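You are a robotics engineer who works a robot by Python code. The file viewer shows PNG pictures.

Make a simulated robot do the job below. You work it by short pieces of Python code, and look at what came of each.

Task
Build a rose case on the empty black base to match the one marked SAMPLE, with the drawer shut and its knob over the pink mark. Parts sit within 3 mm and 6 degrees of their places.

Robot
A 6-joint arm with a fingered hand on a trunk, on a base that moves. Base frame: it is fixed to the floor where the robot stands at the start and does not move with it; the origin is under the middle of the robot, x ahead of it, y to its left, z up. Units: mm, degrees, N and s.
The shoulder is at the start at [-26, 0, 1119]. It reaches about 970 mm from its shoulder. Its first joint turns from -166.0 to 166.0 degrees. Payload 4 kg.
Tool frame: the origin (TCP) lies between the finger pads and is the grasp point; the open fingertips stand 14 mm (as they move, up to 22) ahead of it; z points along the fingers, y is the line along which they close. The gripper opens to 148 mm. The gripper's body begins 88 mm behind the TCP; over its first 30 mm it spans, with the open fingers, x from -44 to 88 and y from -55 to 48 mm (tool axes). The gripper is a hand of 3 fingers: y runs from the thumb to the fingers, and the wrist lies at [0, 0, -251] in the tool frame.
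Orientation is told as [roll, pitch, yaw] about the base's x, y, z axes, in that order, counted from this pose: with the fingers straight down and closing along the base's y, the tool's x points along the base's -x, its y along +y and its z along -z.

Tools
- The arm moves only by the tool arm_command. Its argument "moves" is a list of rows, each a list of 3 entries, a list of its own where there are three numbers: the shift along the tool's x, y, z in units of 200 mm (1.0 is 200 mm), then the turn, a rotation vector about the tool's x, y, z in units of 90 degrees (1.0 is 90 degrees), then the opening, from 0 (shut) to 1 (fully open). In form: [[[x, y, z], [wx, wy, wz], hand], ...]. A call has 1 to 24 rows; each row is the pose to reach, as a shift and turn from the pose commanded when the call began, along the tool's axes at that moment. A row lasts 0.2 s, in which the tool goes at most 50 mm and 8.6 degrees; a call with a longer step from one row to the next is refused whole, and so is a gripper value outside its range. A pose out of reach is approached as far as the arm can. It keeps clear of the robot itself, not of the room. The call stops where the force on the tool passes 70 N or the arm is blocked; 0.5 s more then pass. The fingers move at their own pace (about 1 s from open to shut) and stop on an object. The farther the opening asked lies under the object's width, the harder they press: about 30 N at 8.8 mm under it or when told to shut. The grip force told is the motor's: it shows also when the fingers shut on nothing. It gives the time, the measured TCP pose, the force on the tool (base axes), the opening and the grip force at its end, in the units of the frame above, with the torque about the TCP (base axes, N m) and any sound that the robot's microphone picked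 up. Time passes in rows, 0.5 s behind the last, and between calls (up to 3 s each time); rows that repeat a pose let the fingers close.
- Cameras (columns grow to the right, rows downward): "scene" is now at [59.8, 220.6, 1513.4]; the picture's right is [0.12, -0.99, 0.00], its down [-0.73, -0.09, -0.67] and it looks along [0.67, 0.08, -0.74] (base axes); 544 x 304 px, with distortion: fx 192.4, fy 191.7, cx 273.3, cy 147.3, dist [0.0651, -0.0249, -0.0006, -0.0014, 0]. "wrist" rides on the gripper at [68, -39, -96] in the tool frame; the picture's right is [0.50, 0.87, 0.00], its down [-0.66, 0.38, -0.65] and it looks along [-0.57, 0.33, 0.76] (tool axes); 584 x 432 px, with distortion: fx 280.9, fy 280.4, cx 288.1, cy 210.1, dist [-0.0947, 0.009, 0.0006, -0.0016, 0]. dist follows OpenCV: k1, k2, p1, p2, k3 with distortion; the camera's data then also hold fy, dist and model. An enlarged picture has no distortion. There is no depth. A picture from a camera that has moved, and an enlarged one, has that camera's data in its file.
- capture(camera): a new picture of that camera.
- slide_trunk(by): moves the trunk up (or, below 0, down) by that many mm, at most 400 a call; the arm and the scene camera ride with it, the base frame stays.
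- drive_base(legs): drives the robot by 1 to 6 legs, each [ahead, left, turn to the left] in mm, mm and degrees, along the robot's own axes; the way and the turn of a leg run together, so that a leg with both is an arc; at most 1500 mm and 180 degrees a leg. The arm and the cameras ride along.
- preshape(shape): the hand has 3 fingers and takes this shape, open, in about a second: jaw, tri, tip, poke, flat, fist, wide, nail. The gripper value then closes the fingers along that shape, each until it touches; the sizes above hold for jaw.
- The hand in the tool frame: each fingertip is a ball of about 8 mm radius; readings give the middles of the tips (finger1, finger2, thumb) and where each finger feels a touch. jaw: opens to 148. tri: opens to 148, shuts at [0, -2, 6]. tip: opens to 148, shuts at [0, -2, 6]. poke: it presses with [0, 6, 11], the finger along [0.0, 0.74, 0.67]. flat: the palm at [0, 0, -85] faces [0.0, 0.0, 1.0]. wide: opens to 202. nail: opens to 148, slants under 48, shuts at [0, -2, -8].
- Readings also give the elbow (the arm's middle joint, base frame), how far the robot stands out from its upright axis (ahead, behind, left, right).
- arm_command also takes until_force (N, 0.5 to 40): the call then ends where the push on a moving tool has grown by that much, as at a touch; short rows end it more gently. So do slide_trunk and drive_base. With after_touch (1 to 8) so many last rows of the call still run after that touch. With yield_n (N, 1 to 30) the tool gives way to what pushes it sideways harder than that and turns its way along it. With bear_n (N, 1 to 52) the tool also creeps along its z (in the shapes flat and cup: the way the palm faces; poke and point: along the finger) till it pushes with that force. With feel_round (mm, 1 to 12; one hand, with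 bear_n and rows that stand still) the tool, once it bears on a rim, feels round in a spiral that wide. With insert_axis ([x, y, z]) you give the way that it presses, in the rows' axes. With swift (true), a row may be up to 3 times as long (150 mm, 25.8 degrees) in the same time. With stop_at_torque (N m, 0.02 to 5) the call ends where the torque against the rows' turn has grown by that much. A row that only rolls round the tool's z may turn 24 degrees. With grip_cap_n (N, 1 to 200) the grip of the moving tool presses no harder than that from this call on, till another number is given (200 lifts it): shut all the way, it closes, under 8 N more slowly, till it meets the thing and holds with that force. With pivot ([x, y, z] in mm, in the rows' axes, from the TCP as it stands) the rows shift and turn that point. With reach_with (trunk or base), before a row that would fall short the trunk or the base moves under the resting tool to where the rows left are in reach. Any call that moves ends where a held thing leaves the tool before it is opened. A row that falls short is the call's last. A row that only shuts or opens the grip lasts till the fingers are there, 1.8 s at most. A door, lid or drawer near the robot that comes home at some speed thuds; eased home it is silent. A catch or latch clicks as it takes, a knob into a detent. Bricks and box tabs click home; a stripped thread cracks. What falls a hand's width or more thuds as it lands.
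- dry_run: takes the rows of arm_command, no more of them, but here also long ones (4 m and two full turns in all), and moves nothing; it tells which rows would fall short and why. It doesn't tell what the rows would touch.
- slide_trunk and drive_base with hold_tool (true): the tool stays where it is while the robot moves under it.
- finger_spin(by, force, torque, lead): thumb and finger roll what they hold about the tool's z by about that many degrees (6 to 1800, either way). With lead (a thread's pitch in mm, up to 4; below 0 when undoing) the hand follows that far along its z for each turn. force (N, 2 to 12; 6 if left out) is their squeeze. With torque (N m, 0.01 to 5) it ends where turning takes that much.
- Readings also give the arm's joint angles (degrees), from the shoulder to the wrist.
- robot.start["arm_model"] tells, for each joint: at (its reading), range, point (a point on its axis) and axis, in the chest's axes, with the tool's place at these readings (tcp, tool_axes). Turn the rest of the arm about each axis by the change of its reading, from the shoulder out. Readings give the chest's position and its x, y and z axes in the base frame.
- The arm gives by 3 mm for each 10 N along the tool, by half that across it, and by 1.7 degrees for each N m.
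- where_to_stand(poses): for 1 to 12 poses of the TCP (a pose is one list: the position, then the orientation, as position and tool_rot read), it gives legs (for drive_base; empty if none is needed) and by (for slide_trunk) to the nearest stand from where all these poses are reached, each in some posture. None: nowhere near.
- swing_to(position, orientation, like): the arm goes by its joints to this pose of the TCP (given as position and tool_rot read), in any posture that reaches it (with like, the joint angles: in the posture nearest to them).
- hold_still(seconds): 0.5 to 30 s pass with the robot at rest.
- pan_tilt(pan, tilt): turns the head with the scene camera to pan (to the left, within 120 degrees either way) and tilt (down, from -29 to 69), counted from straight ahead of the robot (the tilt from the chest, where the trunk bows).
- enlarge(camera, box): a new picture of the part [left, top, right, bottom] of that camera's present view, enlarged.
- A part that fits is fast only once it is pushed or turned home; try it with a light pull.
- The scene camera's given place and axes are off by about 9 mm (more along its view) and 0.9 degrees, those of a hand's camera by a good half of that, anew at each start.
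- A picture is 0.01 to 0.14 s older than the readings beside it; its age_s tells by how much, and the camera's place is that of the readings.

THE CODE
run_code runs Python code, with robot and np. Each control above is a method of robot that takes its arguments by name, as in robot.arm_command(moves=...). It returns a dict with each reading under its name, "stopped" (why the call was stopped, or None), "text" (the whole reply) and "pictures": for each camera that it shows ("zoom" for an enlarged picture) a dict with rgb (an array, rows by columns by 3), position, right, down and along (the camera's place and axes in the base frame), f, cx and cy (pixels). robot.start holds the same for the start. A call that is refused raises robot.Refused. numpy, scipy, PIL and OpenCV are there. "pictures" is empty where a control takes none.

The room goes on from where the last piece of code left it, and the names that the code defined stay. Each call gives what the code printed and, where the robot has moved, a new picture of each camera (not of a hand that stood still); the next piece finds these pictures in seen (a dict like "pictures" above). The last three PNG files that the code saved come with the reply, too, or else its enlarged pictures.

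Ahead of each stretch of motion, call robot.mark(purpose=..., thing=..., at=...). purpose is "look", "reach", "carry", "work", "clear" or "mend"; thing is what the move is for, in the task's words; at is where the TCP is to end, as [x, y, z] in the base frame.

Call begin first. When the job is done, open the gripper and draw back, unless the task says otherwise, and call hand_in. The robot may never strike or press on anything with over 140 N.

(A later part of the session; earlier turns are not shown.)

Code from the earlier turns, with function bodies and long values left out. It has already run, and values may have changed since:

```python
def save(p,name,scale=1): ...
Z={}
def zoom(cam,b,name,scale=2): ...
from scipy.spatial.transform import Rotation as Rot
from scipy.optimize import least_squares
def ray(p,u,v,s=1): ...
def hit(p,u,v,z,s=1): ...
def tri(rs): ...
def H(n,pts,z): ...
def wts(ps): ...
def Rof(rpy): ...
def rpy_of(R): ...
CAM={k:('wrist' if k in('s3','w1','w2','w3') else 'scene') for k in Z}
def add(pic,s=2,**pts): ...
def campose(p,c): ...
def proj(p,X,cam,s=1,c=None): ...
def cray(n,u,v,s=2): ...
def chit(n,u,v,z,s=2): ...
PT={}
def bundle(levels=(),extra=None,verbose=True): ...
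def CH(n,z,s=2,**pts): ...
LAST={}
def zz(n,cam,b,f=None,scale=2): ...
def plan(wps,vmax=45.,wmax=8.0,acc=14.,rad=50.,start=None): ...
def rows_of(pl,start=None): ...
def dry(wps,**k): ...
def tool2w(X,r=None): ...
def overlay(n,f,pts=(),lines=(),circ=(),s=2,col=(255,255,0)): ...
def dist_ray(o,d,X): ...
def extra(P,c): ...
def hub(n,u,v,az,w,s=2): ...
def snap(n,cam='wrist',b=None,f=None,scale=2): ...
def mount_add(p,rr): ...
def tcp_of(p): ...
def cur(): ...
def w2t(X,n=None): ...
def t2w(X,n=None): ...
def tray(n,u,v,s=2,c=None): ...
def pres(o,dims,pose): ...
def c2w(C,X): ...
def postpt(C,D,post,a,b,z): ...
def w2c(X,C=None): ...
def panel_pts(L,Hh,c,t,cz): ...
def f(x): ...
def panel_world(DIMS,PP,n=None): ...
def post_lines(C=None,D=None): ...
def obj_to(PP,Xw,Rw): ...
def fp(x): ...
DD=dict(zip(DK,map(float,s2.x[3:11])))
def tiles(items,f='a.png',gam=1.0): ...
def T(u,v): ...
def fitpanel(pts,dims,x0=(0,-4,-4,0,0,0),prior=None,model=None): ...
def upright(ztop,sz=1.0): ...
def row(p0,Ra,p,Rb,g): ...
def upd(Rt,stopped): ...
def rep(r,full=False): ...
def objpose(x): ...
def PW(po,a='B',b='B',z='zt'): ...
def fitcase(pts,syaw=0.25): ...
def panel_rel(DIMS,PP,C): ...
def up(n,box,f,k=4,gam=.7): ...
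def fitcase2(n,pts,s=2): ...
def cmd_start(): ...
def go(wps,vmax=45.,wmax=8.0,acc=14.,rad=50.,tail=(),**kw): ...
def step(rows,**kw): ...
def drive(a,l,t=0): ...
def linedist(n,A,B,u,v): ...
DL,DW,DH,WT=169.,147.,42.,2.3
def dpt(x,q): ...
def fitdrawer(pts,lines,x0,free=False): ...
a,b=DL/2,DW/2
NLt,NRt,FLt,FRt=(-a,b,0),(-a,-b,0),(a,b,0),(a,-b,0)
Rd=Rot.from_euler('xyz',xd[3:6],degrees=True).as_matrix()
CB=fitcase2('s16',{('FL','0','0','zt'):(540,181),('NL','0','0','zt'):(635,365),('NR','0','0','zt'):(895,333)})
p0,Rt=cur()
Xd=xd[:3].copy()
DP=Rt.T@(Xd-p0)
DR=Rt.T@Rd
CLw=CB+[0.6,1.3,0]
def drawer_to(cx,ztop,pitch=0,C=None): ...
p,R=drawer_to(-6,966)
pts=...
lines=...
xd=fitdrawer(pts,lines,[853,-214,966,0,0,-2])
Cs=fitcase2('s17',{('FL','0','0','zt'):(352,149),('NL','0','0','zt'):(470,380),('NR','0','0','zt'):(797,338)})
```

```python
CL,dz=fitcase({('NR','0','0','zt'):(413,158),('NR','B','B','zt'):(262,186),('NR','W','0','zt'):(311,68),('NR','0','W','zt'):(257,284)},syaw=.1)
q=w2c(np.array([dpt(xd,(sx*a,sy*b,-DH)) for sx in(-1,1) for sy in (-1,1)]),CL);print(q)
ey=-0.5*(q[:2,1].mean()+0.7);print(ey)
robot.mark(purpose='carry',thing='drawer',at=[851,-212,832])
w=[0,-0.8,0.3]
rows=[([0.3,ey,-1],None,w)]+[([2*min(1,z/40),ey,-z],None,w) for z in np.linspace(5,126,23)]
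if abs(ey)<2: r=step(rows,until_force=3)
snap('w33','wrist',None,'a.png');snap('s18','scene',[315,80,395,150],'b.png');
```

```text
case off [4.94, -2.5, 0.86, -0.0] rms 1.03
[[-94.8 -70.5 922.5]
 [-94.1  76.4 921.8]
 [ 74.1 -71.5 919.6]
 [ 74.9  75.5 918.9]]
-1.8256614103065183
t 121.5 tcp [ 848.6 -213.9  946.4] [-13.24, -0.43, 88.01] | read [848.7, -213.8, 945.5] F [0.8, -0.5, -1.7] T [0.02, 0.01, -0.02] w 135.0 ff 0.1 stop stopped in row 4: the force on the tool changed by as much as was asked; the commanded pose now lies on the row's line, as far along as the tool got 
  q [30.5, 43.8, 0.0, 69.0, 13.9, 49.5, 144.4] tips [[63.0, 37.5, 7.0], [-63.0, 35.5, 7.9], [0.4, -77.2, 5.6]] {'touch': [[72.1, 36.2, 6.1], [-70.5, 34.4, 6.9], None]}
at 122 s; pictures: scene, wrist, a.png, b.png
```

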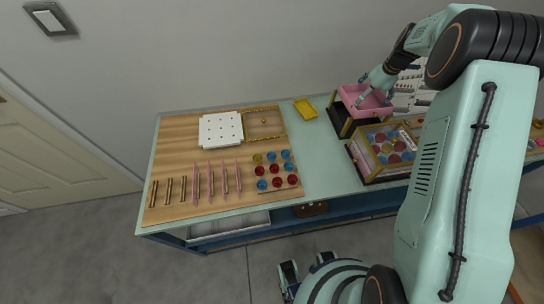

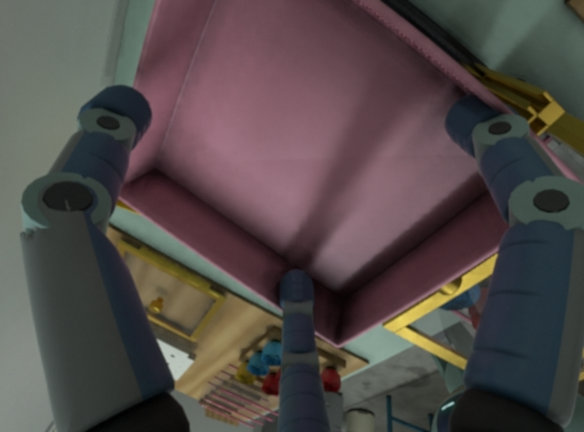

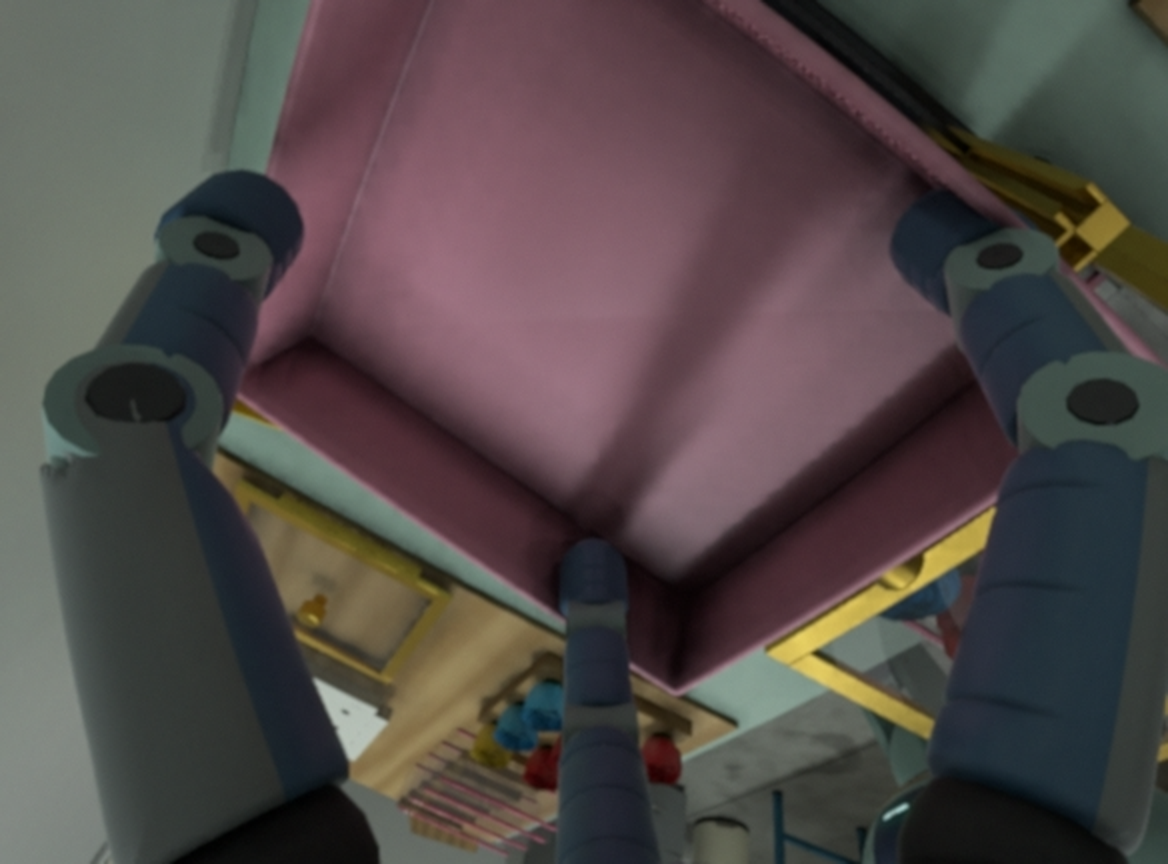

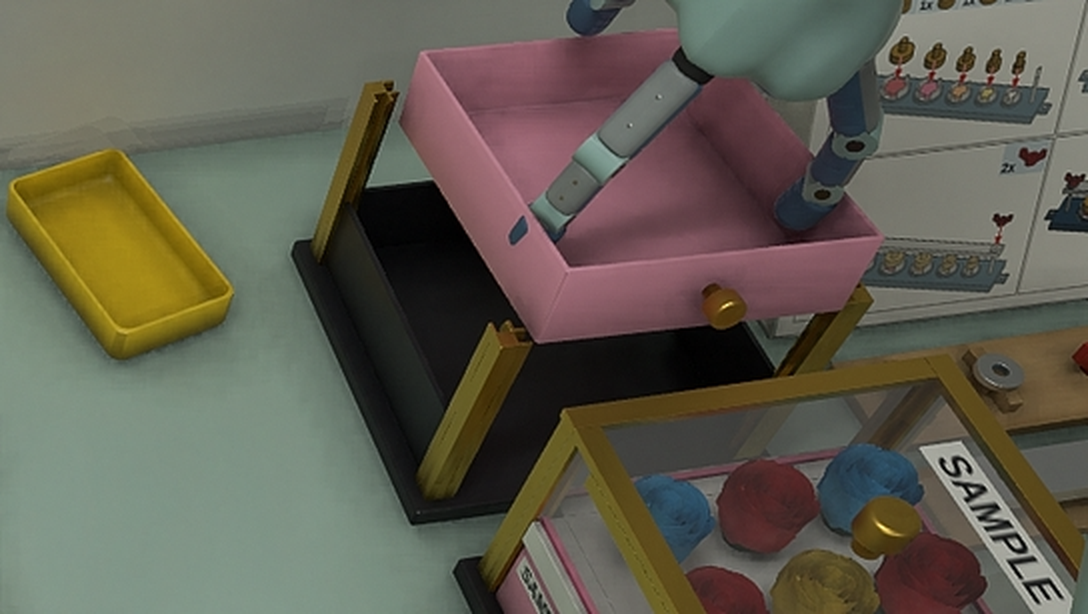

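```python
snap('s19','scene',[342,92,392,124],'a.png')
tiles([('t1','wrist',PW('NR'),49),('t2','wrist',[130,200],49)],'b.png',gam=.8)
```

```text
at 122 s; pictures: a.png, b.png
```

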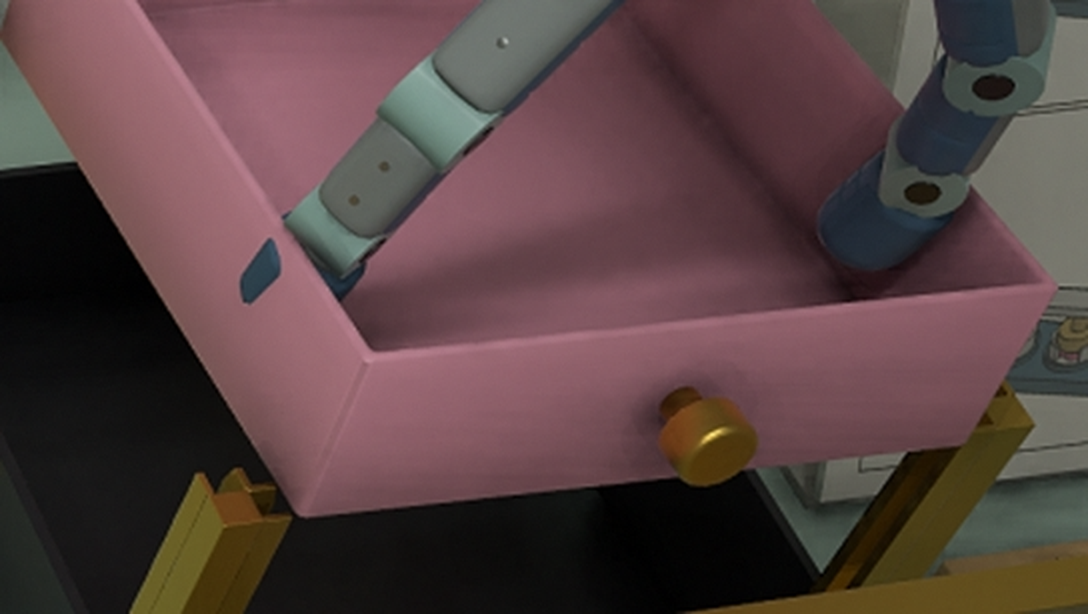

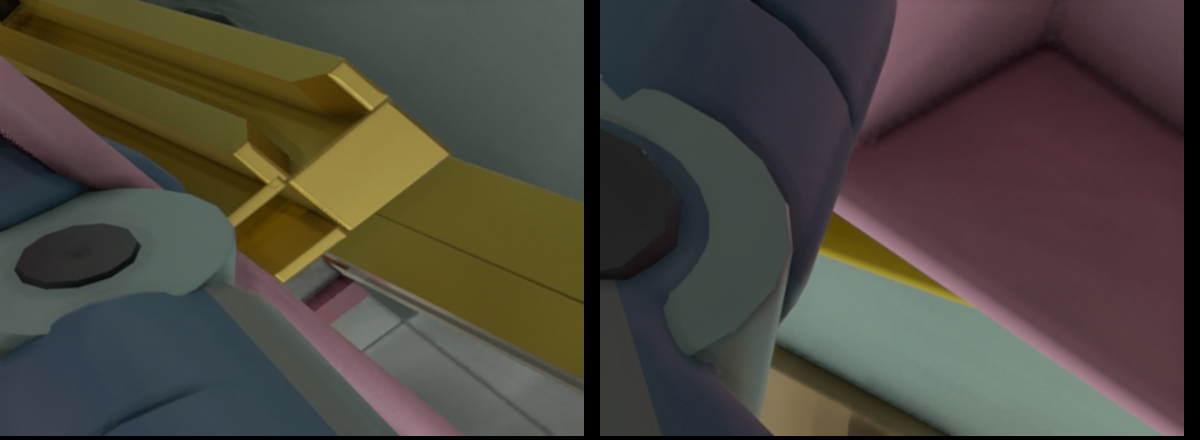

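```python
def jointfit(dp,dl,pp,x0):
    # x: drawer pose in case (6), dims (3), scene case off (3: x,y,yaw), wrist case off (3: x,y,z)
    def tow(x,n,Xc):
        if CAM[n]=='scene': return c2w(CB+x[9:12],Xc)[0]
        return c2w(CB+[x[12],x[13],x[11]],Xc)[0]+[0,0,x[14]]
    def dq(x,q):
        L,W,Hh=x[6:9];k=q[3] if len(q)>3 else 0
        return dpt(x,[q[0]*(L/2-k),q[1]*(W/2-k),-q[2]*(Hh-k)])
    def g(x):
        r=[]
        for n,q,uv,sg in dp: r+=list((proj(Z[n],tow(x,n,dq(x,q)),CAM[n],2)[0]-uv)/sg)
        for n,q1,q2,uv,sg in dl: r.append(linedist(n,tow(x,n,dq(x,q1)),tow(x,n,dq(x,q2)),*uv)/sg)
        for n,k,uv,sg in pp: r+=list((proj(Z[n],tow(x,n,postpt([0,0,0],DD,*k)),CAM[n],2)[0]-uv)/sg)
        return np.r_[r,(x[6:9]-[169,147,42])/[1.5,1.5,2],x[12:14]/4,x[14]/1.5]
    s=least_squares(g,np.r_[x0,169,147,42,np.zeros(6)],loss='soft_l1');x=s.x;print(np.round(x,1),'rms',np.sqrt(np.mean(s.fun**2)))
    for z in (1,0): print(np.array([dq(x,(sx,sy,z)) for sx in(-1,1) for sy in (-1,1)]).round(1).tolist())
    return x
dp=[('s19',(-1,1,0),(368,358),3),('s19',(-1,-1,0),(1058,286),3),('s19',(-1,1,1),(302,518),3),('s19',(-1,-1,1),(966,446),4),('s18',(1,1,0),(420,52),2),('s18',(1,1,1),(400,121),3),
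('w33',(-1,1,0),(679,695),2),('w33',(-1,1,1,WT),(680,588),4),('w33',(1,1,1,WT),(311,337),4)]
tl=[T(420,432),T(5,60),T(835,215),T(1183,436)]
dl=[('w33',(-1,1,0),(-1,-1,0),(995,503),1.5),('w33',(-1,-1,0),(1,-1,0),(765,0),1.5),('w33',(1,1,0),(1,-1,0),(310,0),1.5),('w33',(1,1,0),(1,-1,0),(268,170),1.5),
 (tl[1][0],(-1,-1,0),(1,-1,0),T(0,57)[1:],4),(tl[0][0],(-1,-1,0),(1,-1,0),T(463,436)[1:],4),(tl[2][0],(-1,1,0),(1,1,0),tl[2][1:],4),(tl[3][0],(-1,1,0),(1,1,0),T(1170,436)[1:],4)]
pp=[('s19',('NL','0','0','zt'),(224,527),3),('s19',('NL','0','W','zt'),(291,517),3),('s19',('NL','W','0','zt'),(197,475),3),('s19',('NR','0','0','zt'),(1034,425),3),('s18',('FL','0','0','zt'),(366,83),2)]
for k,uv in {('NR','0','0','zt'):(448,154),('NR','B','B','zt'):(289,181),('NR','W','0','zt'):(344,61),('NR','0','W','zt'):(283,282)}.items(): pp.append((T(*uv)[0],k,T(*uv)[1:],3))
xj=jointfit(dp,dl,pp,[-6,0,955,0,5,0])
```

```text
[ -6.5   1.2 953.3   0.4   5.3  -0.5 167.7 147.2  41.3  -0.1   0.2   0.1   3.1  -3.5   0.1] rms 0.8156921414172515
[[-94.6, -71.3, 919.4], [-93.1, 75.9, 920.4], [72.4, -72.9, 903.9], [73.9, 74.3, 904.9]]
[[-90.7, -71.6, 960.5], [-89.3, 75.6, 961.6], [76.3, -73.2, 945.1], [77.7, 74.0, 946.1]]
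at 122 s; pictures: none, as the robot has not moved
```

```python
w=[0,-1.5,0.4]
rows=[([0,-1.0,1.0],None,np.array(w)*.5),([0,-1.9,1.0],None,w),([0,-1.9,-1],None,w),([0.3,-1.9,-4],None,w),([0.6,-1.9,-8],None,w)]+[([1+2*min(1,z/50),-1.9,-z],None,w) for z in np.linspace(13,122,19)]
r=step(rows,until_force=3)
snap('w34','wrist',None,'a.png');snap('s20','scene',[315,80,395,150],'b.png');
```

```text
t 127.5 tcp [ 852.6 -215.5  834.3] [-15.05, -0.24, 88.08] | read [853.0, -216.3, 833.4] F [1.0, 0.0, 0.3] T [0.03, -0.03, -0.01] w 134.3 ff 0.0 stop stopped in row 24: the force on the tool changed by as much as was asked; the commanded pose now lies on the row's line, as far along as the tool got 
  q [30.1, 53.1, 0.0, 70.9, 18.2, 37.0, 139.5] tips [[62.8, 35.8, 7.3], [-62.1, 35.7, 8.5], [0.4, -77.2, 5.6]] {'touch': [[71.9, 35.9, 3.5], [-71.2, 35.9, 7.0], None]}
at 128 s; pictures: scene, wrist, a.png, b.png
```

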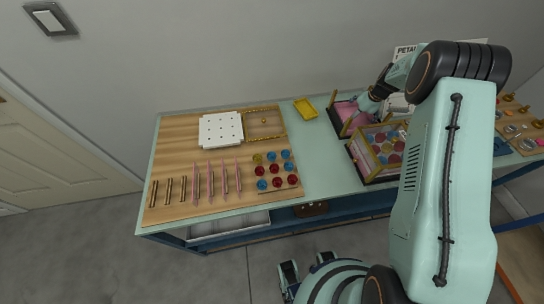

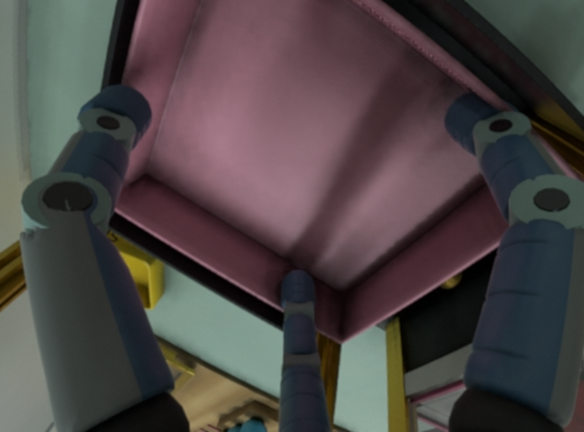

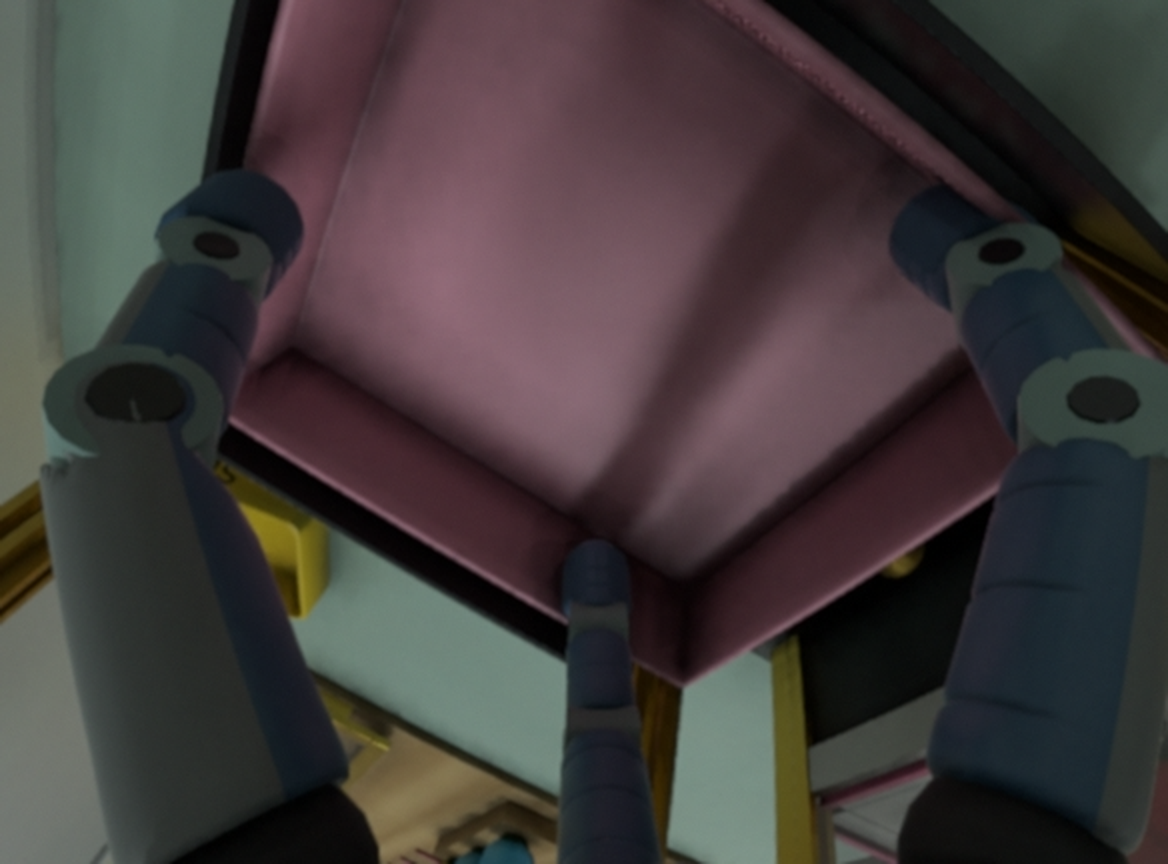

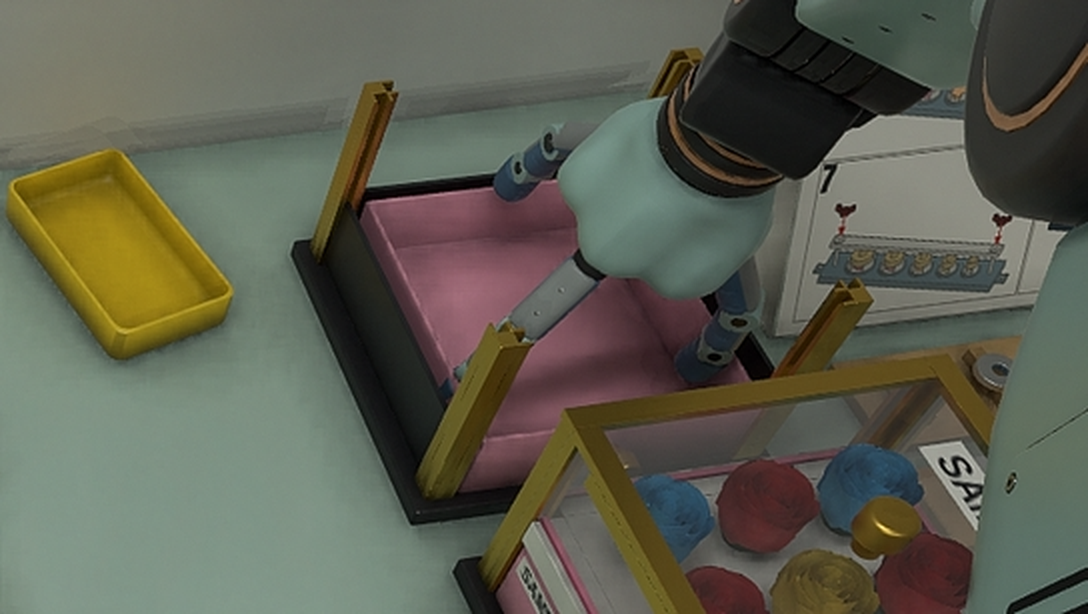

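```python
tiles([('t1','wrist',[125,45],49),('t2','wrist',[335,335],49),('t3','scene',c2w(CB,[-90,70,805])[0],14),('t4','scene',[640,-130,805],30)],gam=.55)
```

```text
at 128 s; pictures: a.png
```

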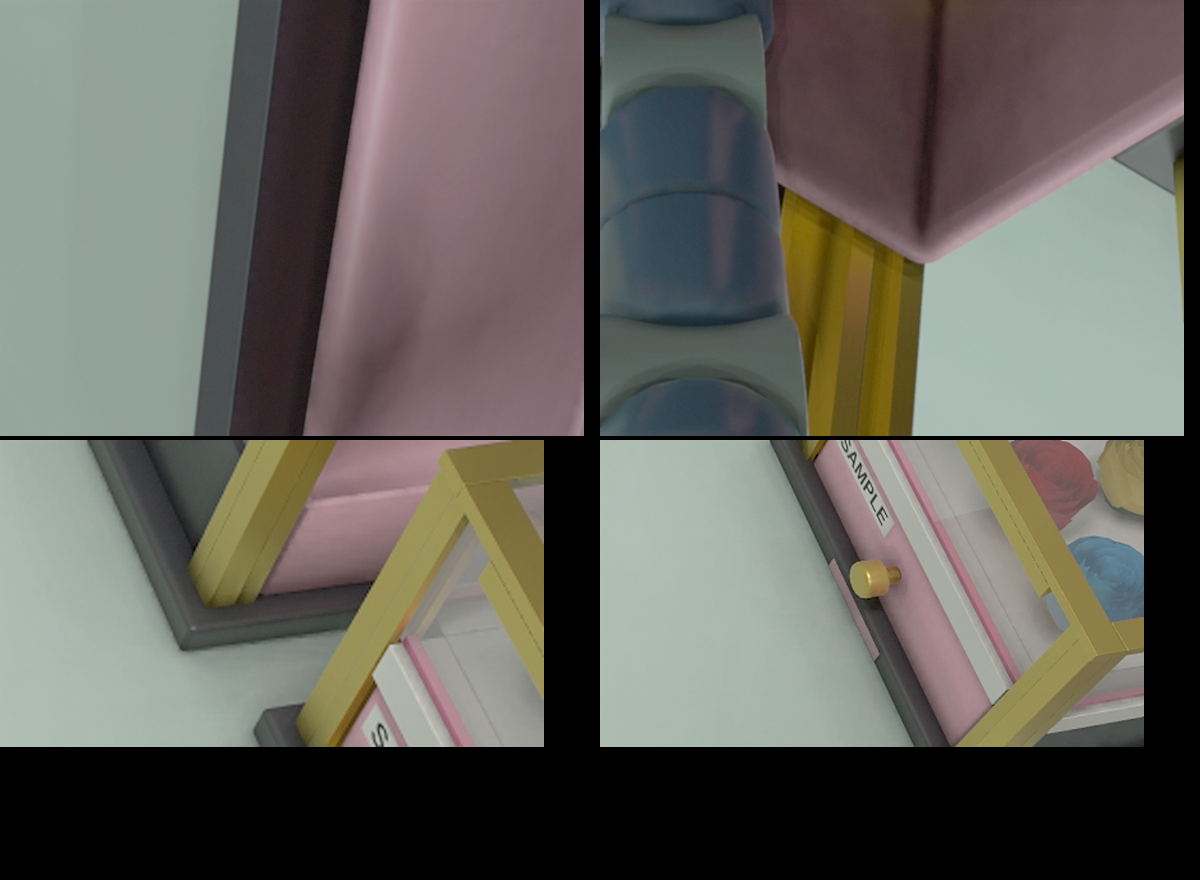

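```python
def cc(u,v,z): return w2c(chit(*T(u,v),z))[0].round(1)
print('panel outer/inner',cc(238,0,845),cc(279,0,845),cc(194,435,845),cc(229,435,845))
for z in (841.5,842.5): print('drawer back',z,cc(370,0,z),cc(304,435,z))
print('post feet',cc(207,607,800),cc(254,602,800),'drawer front',cc(262,595,800),cc(372,583,800))
for k,(u,v) in dict(p1=(808,461),p0=(797,443),d1=(817,465),d2=(952,744),p2=(952,748),k=(862,580)).items(): print('sample',k,chit(*T(u,v),800))
```

```text
panel outer/inner [ 92.9 -31.  845. ] [ 90.  -32.7 845. ] [ 92.8   2.3 845. ] [ 89.8   0.3 845. ]
drawer back 841.5 [ 86.2 -35.2 841.5] [ 86.   -1.6 841.5]
drawer back 842.5 [ 85.5 -35.6 842.5] [ 85.3  -2.2 842.5]
post feet [-88.1  88.  800. ] [-88.5  73.5 800. ] drawer front [-86.4  70.2 800. ] [-87.3  36.2 800. ]
sample p1 [ 715.3 -133.3  800. ]
sample p0 [ 726.  -132.4  800. ]
sample d1 [ 712.3 -136.6  800. ]
sample d2 [ 566.9 -133.5  800. ]
sample p2 [ 565.2 -132.6  800. ]
sample k [ 649.7 -130.5  800. ]
at 128 s; pictures: none, as the robot has not moved
```

```python
robot.mark(purpose='work',thing='drawer, push shut',at=[855,-215.5,834])
r=step([([1.4,0,0],None),([2.7,-0.1,0],None)],until_force=4)
p=cur()[0]
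robot.mark(purpose='clear',thing='drawer',at=[850,-150,985])
r=step([([0,0,0],105)])
r=go([(p+[0,0,120],[-8,0,88],90),([850,-130,985],[0,0,100],70)],rad=30)
snap('w35','wrist',None,'a.png');snap('s21','scene',[315,80,395,150],'b.png');
```

```text
t 128.3 tcp [ 854.5 -216.8  834.2] [-15.03, -0.14, 88.08] | read [855.2, -216.1, 834.3] F [-0.6, 0.3, -1.4] T [0.04, -0.02, 0.02] w 134.4 ff 0.0 stop None 
  q [30.0, 53.4, 0.0, 70.1, 17.9, 37.4, 139.9] tips [[62.8, 35.8, 7.3], [-62.1, 35.7, 8.5], [0.4, -77.2, 5.6]] {'touch': [[72.7, 35.5, 3.6], [-70.2, 36.0, 7.6], None]}
t 129.7 tcp [ 854.8 -216.1  835.2] [-15.04, -0.2, 88.09] | read [855.5, -216.4, 834.7] F [0.6, -0.5, 0.0] T [0.0, -0.02, 0.02] w 103.4 ff 0.2 stop None 
  q [30.0, 53.4, 0.0, 70.1, 17.9, 37.5, 139.9] tips [[51.3, 29.4, 4.9], [-50.3, 30.8, 5.9], [0.1, -60.0, 6.6]] {'mean force': [0.03, -0.02, -0.28]}
t 131.6 tcp [ 848.  -129.7  985.8] [0.33, -0.11, 100.33] | read [847.3, -129.0, 987.2] F [0.2, -0.6, 0.2] T [0.01, -0.01, 0.01] w 63.0 ff 0.1 stop None 
  q [21.6, 43.2, 0.0, 60.8, 2.9, 68.9, 147.5] tips [[31.6, 17.8, 4.8], [-33.7, 19.4, 5.7], [0.6, -39.8, 6.3]] {}
  err [-2.   0.3  0.8]
at 132 s; pictures: scene, wrist, a.png, b.png
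```

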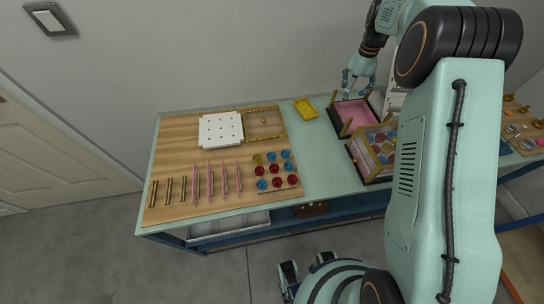

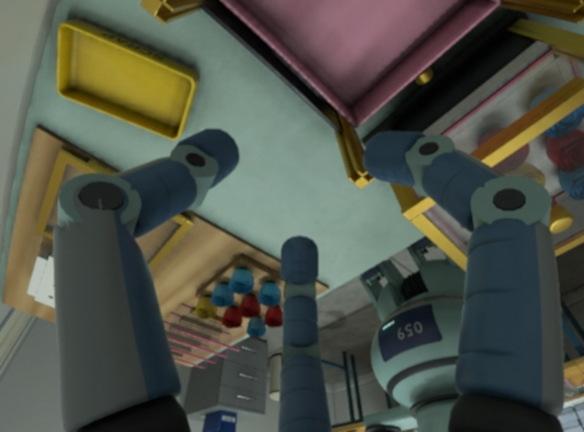

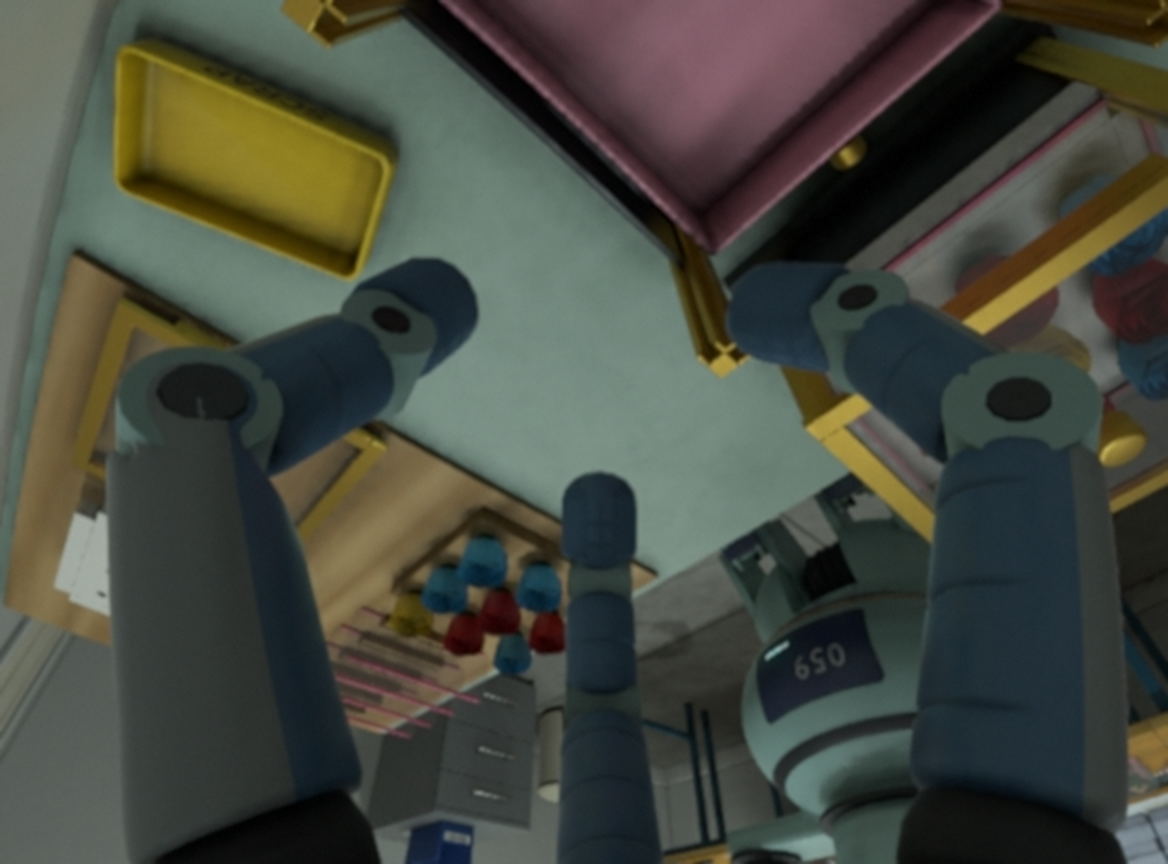

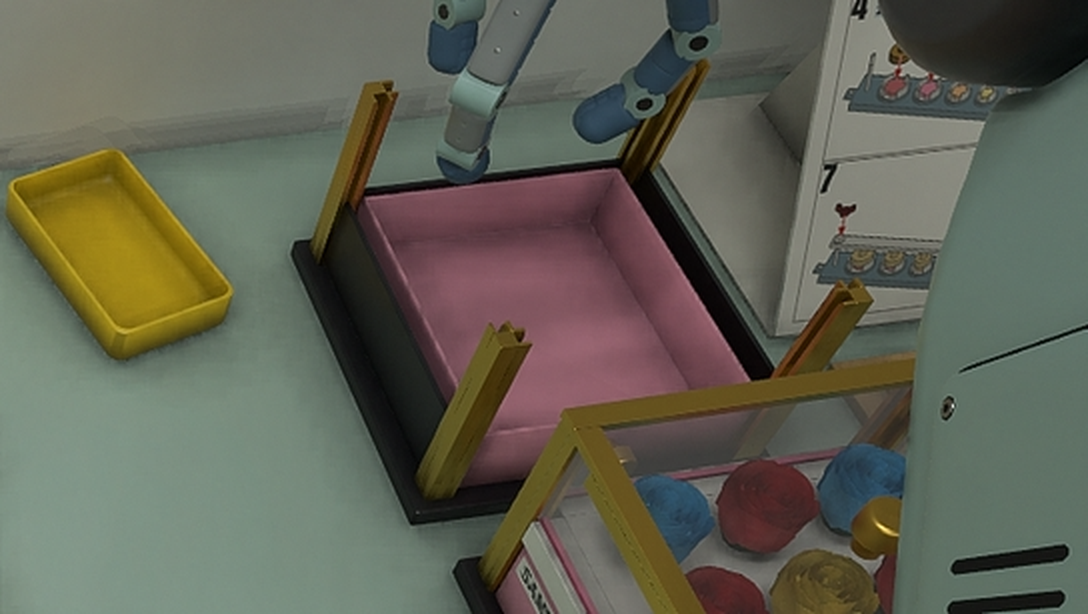

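```python
tiles([('t1','wrist',c2w(CB,[-85,75,850])[0],49),('t2','wrist',c2w(CB,[-85,-75,850])[0],60),('t3','scene',c2w(CB,[-90,70,805])[0],14),('t4','wrist',PW('FL'),49)],gam=.6)
```

```text
at 132 s; pictures: a.png
```

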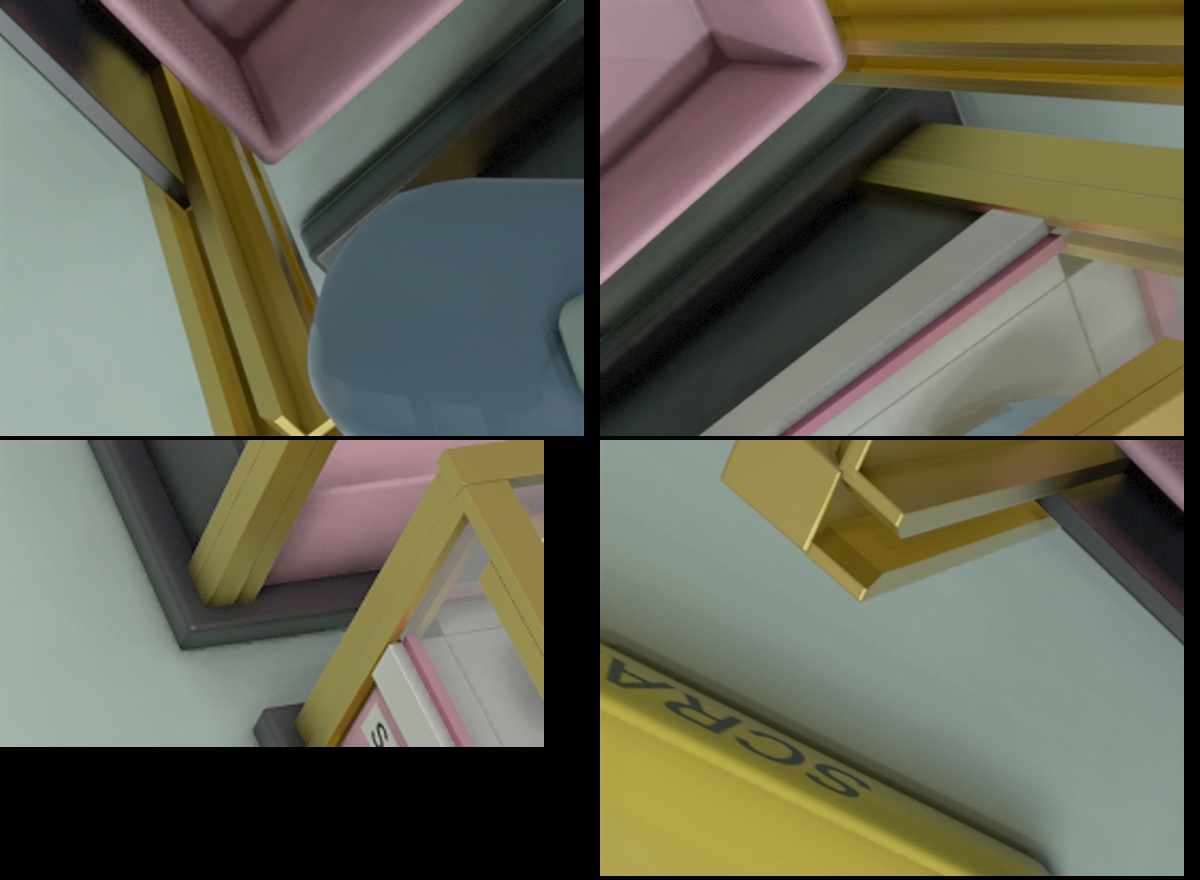

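```python
print('front recess',cc(268,585,800),cc(378,572,800),'feet',cc(207,607,800))
CL,dz=fitcase({('FL','0','0','zt'):(721,478),('FL','B','B','zt'):(841,471),('FL','W','0','zt'):(862,601),('FL','W','I','zt'):(901,517),('NL','W','I','zt'):(281,417)},syaw=.2)
print([w2c(chit(*T(u,v),842+dz),CL)[0] for u,v in [(273,166),(848,66),(455,8),(110,4)]],[w2c(chit(*T(u,v),845+dz),CL)[0] for u,v in [(186,186),(176,200)]])
AM=robot.start['arm_model'];JI=[0,1,3,4,5,6]
def fk(q,chest=None,all=False):
    Tm=np.eye(4);pts=[]
    for j,qq in zip(JI,q):
        a=np.array(AM['axis'][j]);a=a/np.linalg.norm(a);P=np.array(AM['point'][j]);R=Rot.from_rotvec(a*np.radians(qq-AM['at'][j])).as_matrix()
        pts.append(Tm[:3,:3]@P+Tm[:3,3]);M=np.eye(4);M[:3,:3]=R;M[:3,3]=P-R@P;Tm=Tm@M
    cp=np.array(LAST['chest position']) if chest is None else np.array(chest,float);cR=np.array(LAST['chest axes']).T
    p=cp+cR@(Tm[:3,:3]@AM['tcp']+Tm[:3,3]);R=cR@Tm[:3,:3]@np.array(AM['tool_axes']).T
    return (p,R,[cp+cR@x for x in pts]) if all else (p,R)
def qnow(): return np.array(LAST['joint angles'])[JI]
print(fk(qnow())[0],cur()[0])
def ik(p,R,q0,chest=None):
    def g(q):
        a,b=fk(q,chest);return np.r_[a-p,Rot.from_matrix(b@R.T).as_rotvec()*300]
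    s=least_squares(g,q0);return s.x,np.linalg.norm(s.fun)
def side(theta,yaw=0):  # tool pointing to -y, tilted down by theta, two fingers below
    z=np.array([0,-np.cos(np.radians(theta)),-np.sin(np.radians(theta))]);y=np.array([0,np.sin(np.radians(theta)),-np.cos(np.radians(theta))])
    return Rot.from_euler('z',yaw,degrees=True).as_matrix()@np.array([np.cross(y,z),y,z]).T
print(side(20),rpy_of(side(20)))
for ch in ([215,600,1122.4],[215,700,1122.4]):
    q=qnow()
    for th in (90,70,50,35,20,8):
        q,e=ik(np.array([900,465 if th<30 else 560,828 if th<30 else 900]),side(th),q if th<90 else [0,50,50,0,70,-93],ch);print(ch[1],th,q,round(e,1))
for ch in ([210,100,1122.4],[210,200,1122.4]):
  for z in (950,865):
    q2,e=ik(np.array([860,-140,z]),side(5),q,ch);print(ch[1],z,q2,round(e,1),fk(q2,ch,True)[2][2:5])
```

```text
front recess [-83.3  67.1 800. ] [-83.8  32.8 800. ] feet [-88.3  88.  800. ]
case off [6.67, -1.58, 0.01, 0.03] rms 1.24
[array([-86.4,  72.9, 842. ]), array([-85.2, -74.8, 842. ]), array([-86.4,  38.1, 842. ]), array([-47.2,  73.4, 842. ])] [array([-77.2,  84.1, 845. ]), array([-77.9,  86.8, 845. ])]
[ 845.8 -129.8  985.7] [ 848.  -129.7  985.8]
[[-1.   0.   0. ]
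 [ 0.   0.3 -0.9]
 [ 0.  -0.9 -0.3]] [-70.   0.   0.]
600 90 [  3.9  49.7  61.7   0.6  60.7 -93.8] 0.0
600 70 [ -3.7  51.   61.8 -23.1  62.8 -74.7] 0.0
600 50 [-10.2  56.6  58.  -43.1  72.3 -60.3] 0.0
600 35 [-13.7  63.5  52.4 -55.2  82.1 -54.3] 0.0
600 20 [ -8.1  77.5  45.4 -70.3  83.8 -48.8] 0.0
600 8 [ -9.1  87.4  32.8 -78.9  93.1 -50.9] 0.0
700 90 [  12.6   52.5   56.3    1.9   63.5 -103. ] 0.0
700 70 [  5.1  51.1  61.5 -22.4  59.7 -83.3] 0.0
700 50 [ -1.5  54.6  62.1 -45.2  65.3 -64.8] 0.0
700 35 [ -5.3  60.   59.6 -58.9  73.8 -55.2] 0.0
700 20 [  0.3  75.8  49.2 -75.   76.5 -48.8] 0.0
700 8 [ -0.8  84.4  39.5 -83.4  85.6 -48.3] 0.0
100 950 [ -0.6  62.4  68.8 -86.1  86.8 -40.9] 0.0 [array([ 605.1,  105.6, 1208.3]), array([ 706.2,  107.2, 1149.6]), array([860. , 109.8, 971.9])]
100 865 [ -0.5  73.8  59.9 -86.3  86.7 -38.4] 0.0 [array([ 615.7,  105.8, 1134.2]), array([ 714.2,  107.3, 1071.1]), array([860. , 109.8, 886.9])]
200 950 [  8.4  63.4  66.6 -91.8  80.1 -42.2] 0.0 [array([ 603.1,  150.7, 1202.6]), array([ 704.4,  135.2, 1146.1]), array([860. , 109.8, 971.9])]
200 865 [  8.3  74.9  57.4 -92.1  80.2 -39.9] 0.0 [array([ 612.4,  148.8, 1127.9]), array([ 711.4,  133.9, 1067.3]), array([860. , 109.8, 886.9])]
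at 132 s; pictures: none, as the robot has not moved
```

```python
CB=CB+[0.6,-0.2,0]
wp=[([855,-70,990],side(90,-175),None),([865,-15,990],side(80,-85),45),([880,35,975],side(45,-0.8),34)]
r=dry(wp,wmax=8.3)
```

```text
35 rows; would fall short: row 17, 18, 19, 20, 21, 22, 23, 24 (row 17: joint 6 at its end (1 is at the shoulder); short by 7.0 mm and 159.0 degrees; another posture of the arm reaches the last pose; with reach_with the robot looks for a place from which the rows are in reach)
fingertips at the last pose, as now bent (base frame): [[849.0, 45.0, 957.0], [915.0, 44.0, 957.0], [881.0, 2.0, 998.0]]
at 132 s; pictures: scene, wrist
```

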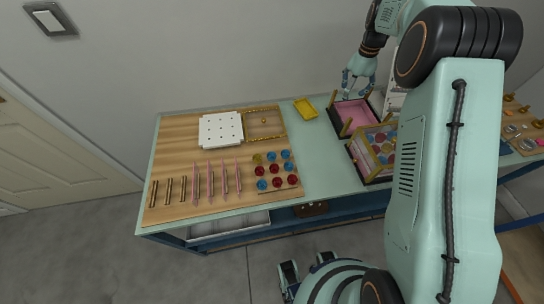

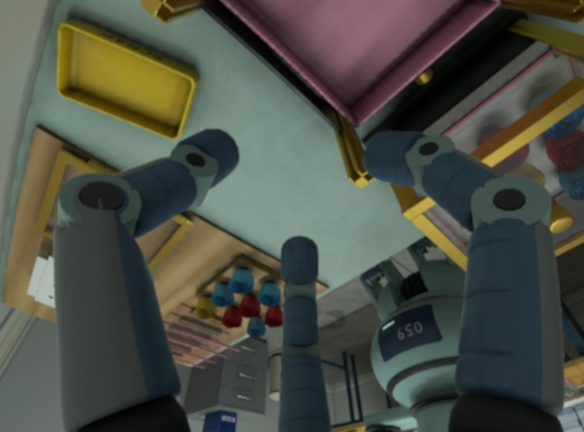

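```python
def chk(wps,**k):
    q=qnow();Q=[];em=0
    for p,R,g in plan(wps,**k):
        q,e=ik(p,R,q);Q.append(q);em=max(em,e)
    Q=np.array(Q);print(len(Q),'rows; min',Q.min(0),'max',Q.max(0),'end',Q[-1],'err',round(em,1),'maxstep',np.abs(np.diff(Q,axis=0)).max(0) if len(Q)>1 else 0)
    lim=np.array([[-164,164],[-84,118],[14,147],[-164,164],[-115,115],[-172,172]])
    return em<1 and (Q.min(0)>lim[:,0]).all() and (Q.max(0)<lim[:,1]).all()
if chk(wp,wmax=8.3):
    robot.mark(purpose='reach',thing='white rose plate',at=[900,462,826])
    r=go(wp,wmax=8.3)
    if not r['stopped']: r=drive(8,520)
```

```text
35 rows; min [ -9.9  40.8  41.3 -46.9  67.3 -60.7] max [ 21.4  54.5  64.3   3.   91.1 145.2] end [ -9.9  49.1  63.  -46.9  76.8 -60.7] err 0.0 maxstep [2.  1.8 3.9 4.1 2.7 7.7]
t 139.5 tcp [879.7  34.4 974.7] [-44.91, 0.11, -0.7] | read [879.6, 34.9, 974.1] F [-0.1, 0.0, 0.1] T [0.01, -0.01, -0.02] w 33.8 ff 0.1 stop None 
  q [-9.8, 49.0, 0.0, 63.3, -46.9, 76.6, -60.7] tips [[21.5, 13.4, 5.4], [-22.7, 12.4, 6.2], [0.0, -26.3, 6.7]] {}
  err [-0.3 -0.6 -0.3]
t 144.4 tcp [887.8 546.1 972.7] [-44.84, 0.05, -1.33] | read [888.0, 545.8, 973.2] F [0.2, 0.8, -0.6] T [0.0, -0.02, -0.04] w 33.8 ff 0.1 stop None 
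  q [-9.8, 49.0, 0.0, 63.2, -46.8, 76.7, -60.7] tips [[21.5, 13.4, 5.4], [-22.7, 12.4, 6.2], [0.0, -26.3, 6.7]] {}
[276.6, 614.8, -0.5] [217.8, 616.3, 1123.7] [0.9904, -0.0039, -0.1383]
at 144 s; pictures: scene, wrist
```

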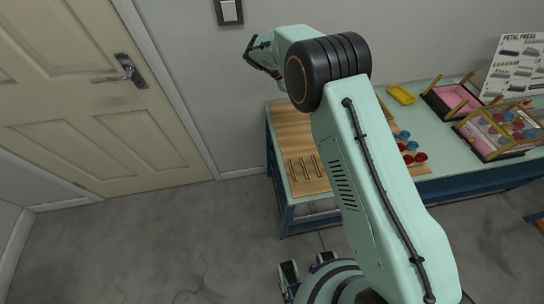

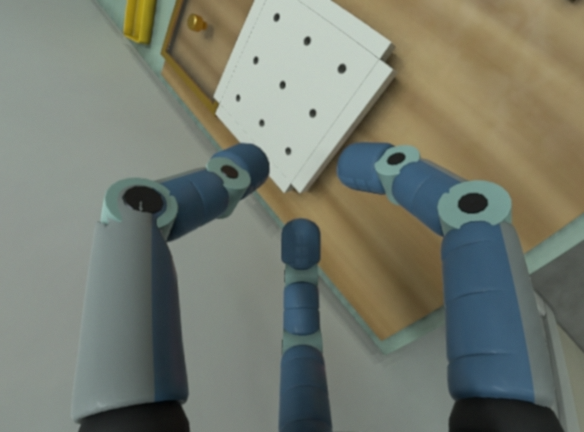

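```python
from scipy import ndimage as ndi
def blobs(n,pred,rad=14):
    """dark blobs near predicted pixels (native px); returns 2x coordinates"""
    g=np.asarray(Z[n]['rgb'],float).mean(2);out=[]
    for u,v in pred:
        r=int(rad);x0,y0=int(round(u))-r,int(round(v))-r
        if x0<0 or y0<0 or x0+2*r+1>g.shape[1] or y0+2*r+1>g.shape[0]: out.append(None);continue
        w=g[y0:y0+2*r+1,x0:x0+2*r+1];bg=np.percentile(w,80);m=w<0.72*bg;lab,k=ndi.label(m);best=None
        for i in range(1,k+1):
            mm=ndi.binary_fill_holes(lab==i)
            if mm[0].any() or mm[-1].any() or mm[:,0].any() or mm[:,-1].any() or mm.sum()<6: continue
            c=ndi.center_of_mass(mm);d=np.hypot(c[0]-r,c[1]-r)
            if best is None or d<best[0]: best=(d,c,mm.sum())
        out.append(None if best is None else ((x0+best[1][1]+.5)*2-.5,(y0+best[1][0]+.5)*2-.5))
    return out
HN=['h'+a+b for a in 'FMN' for b in 'LMR'];HOLE={k:np.array([{'F':50,'M':0,'N':-50}[k[1]],{'L':50,'M':0,'R':-50}[k[2]],0.]) for k in HN}
HOBS={}
def holes(n,box,rad=18):
    snap(n,'wrist',box);pr=proj(Z[n],np.array([PT[k]+[0,3,0] for k in HN]),'wrist');b=blobs(n,pr,rad)
    HOBS[n]={k:v for k,v in zip(HN,b) if v};print(n,{k:(np.round(np.array(v)/2-p,0).tolist()) for k,v,p in zip(HN,b,pr) if v})
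holes('h1',[180,0,410,172],24)
r=go([([899,530,900],side(30,-1.0),None),([901,519,838],side(22,-1.0),None)],vmax=25,acc=9,rad=25)
snap('w36','wrist',None,'a.png');
```

```text
h1 {'hFL': [9.0, 8.0], 'hFM': [9.0, 7.0], 'hFR': [9.0, 8.0], 'hML': [9.0, 9.0], 'hMM': [9.0, 8.0], 'hMR': [9.0, 9.0], 'hNL': [9.0, 11.0], 'hNM': [9.0, 11.0], 'hNR': [9.0, 12.0]}
t 146.4 tcp [898.8 517.7 839.1] [-68.02, 0.09, -0.91] | read [898.9, 517.9, 838.9] F [0.1, -1.4, -0.4] T [-0.01, -0.04, 0.0] w 34.0 ff 0.1 stop None 
  q [-11.5, 76.3, 0.0, 44.8, -66.7, 86.1, -49.4] tips [[21.5, 13.4, 5.4], [-22.7, 12.4, 6.2], [0.0, -26.3, 6.7]] {}
  err [-2.2 -1.3  1.1]
at 146 s; pictures: scene, wrist, a.png
```

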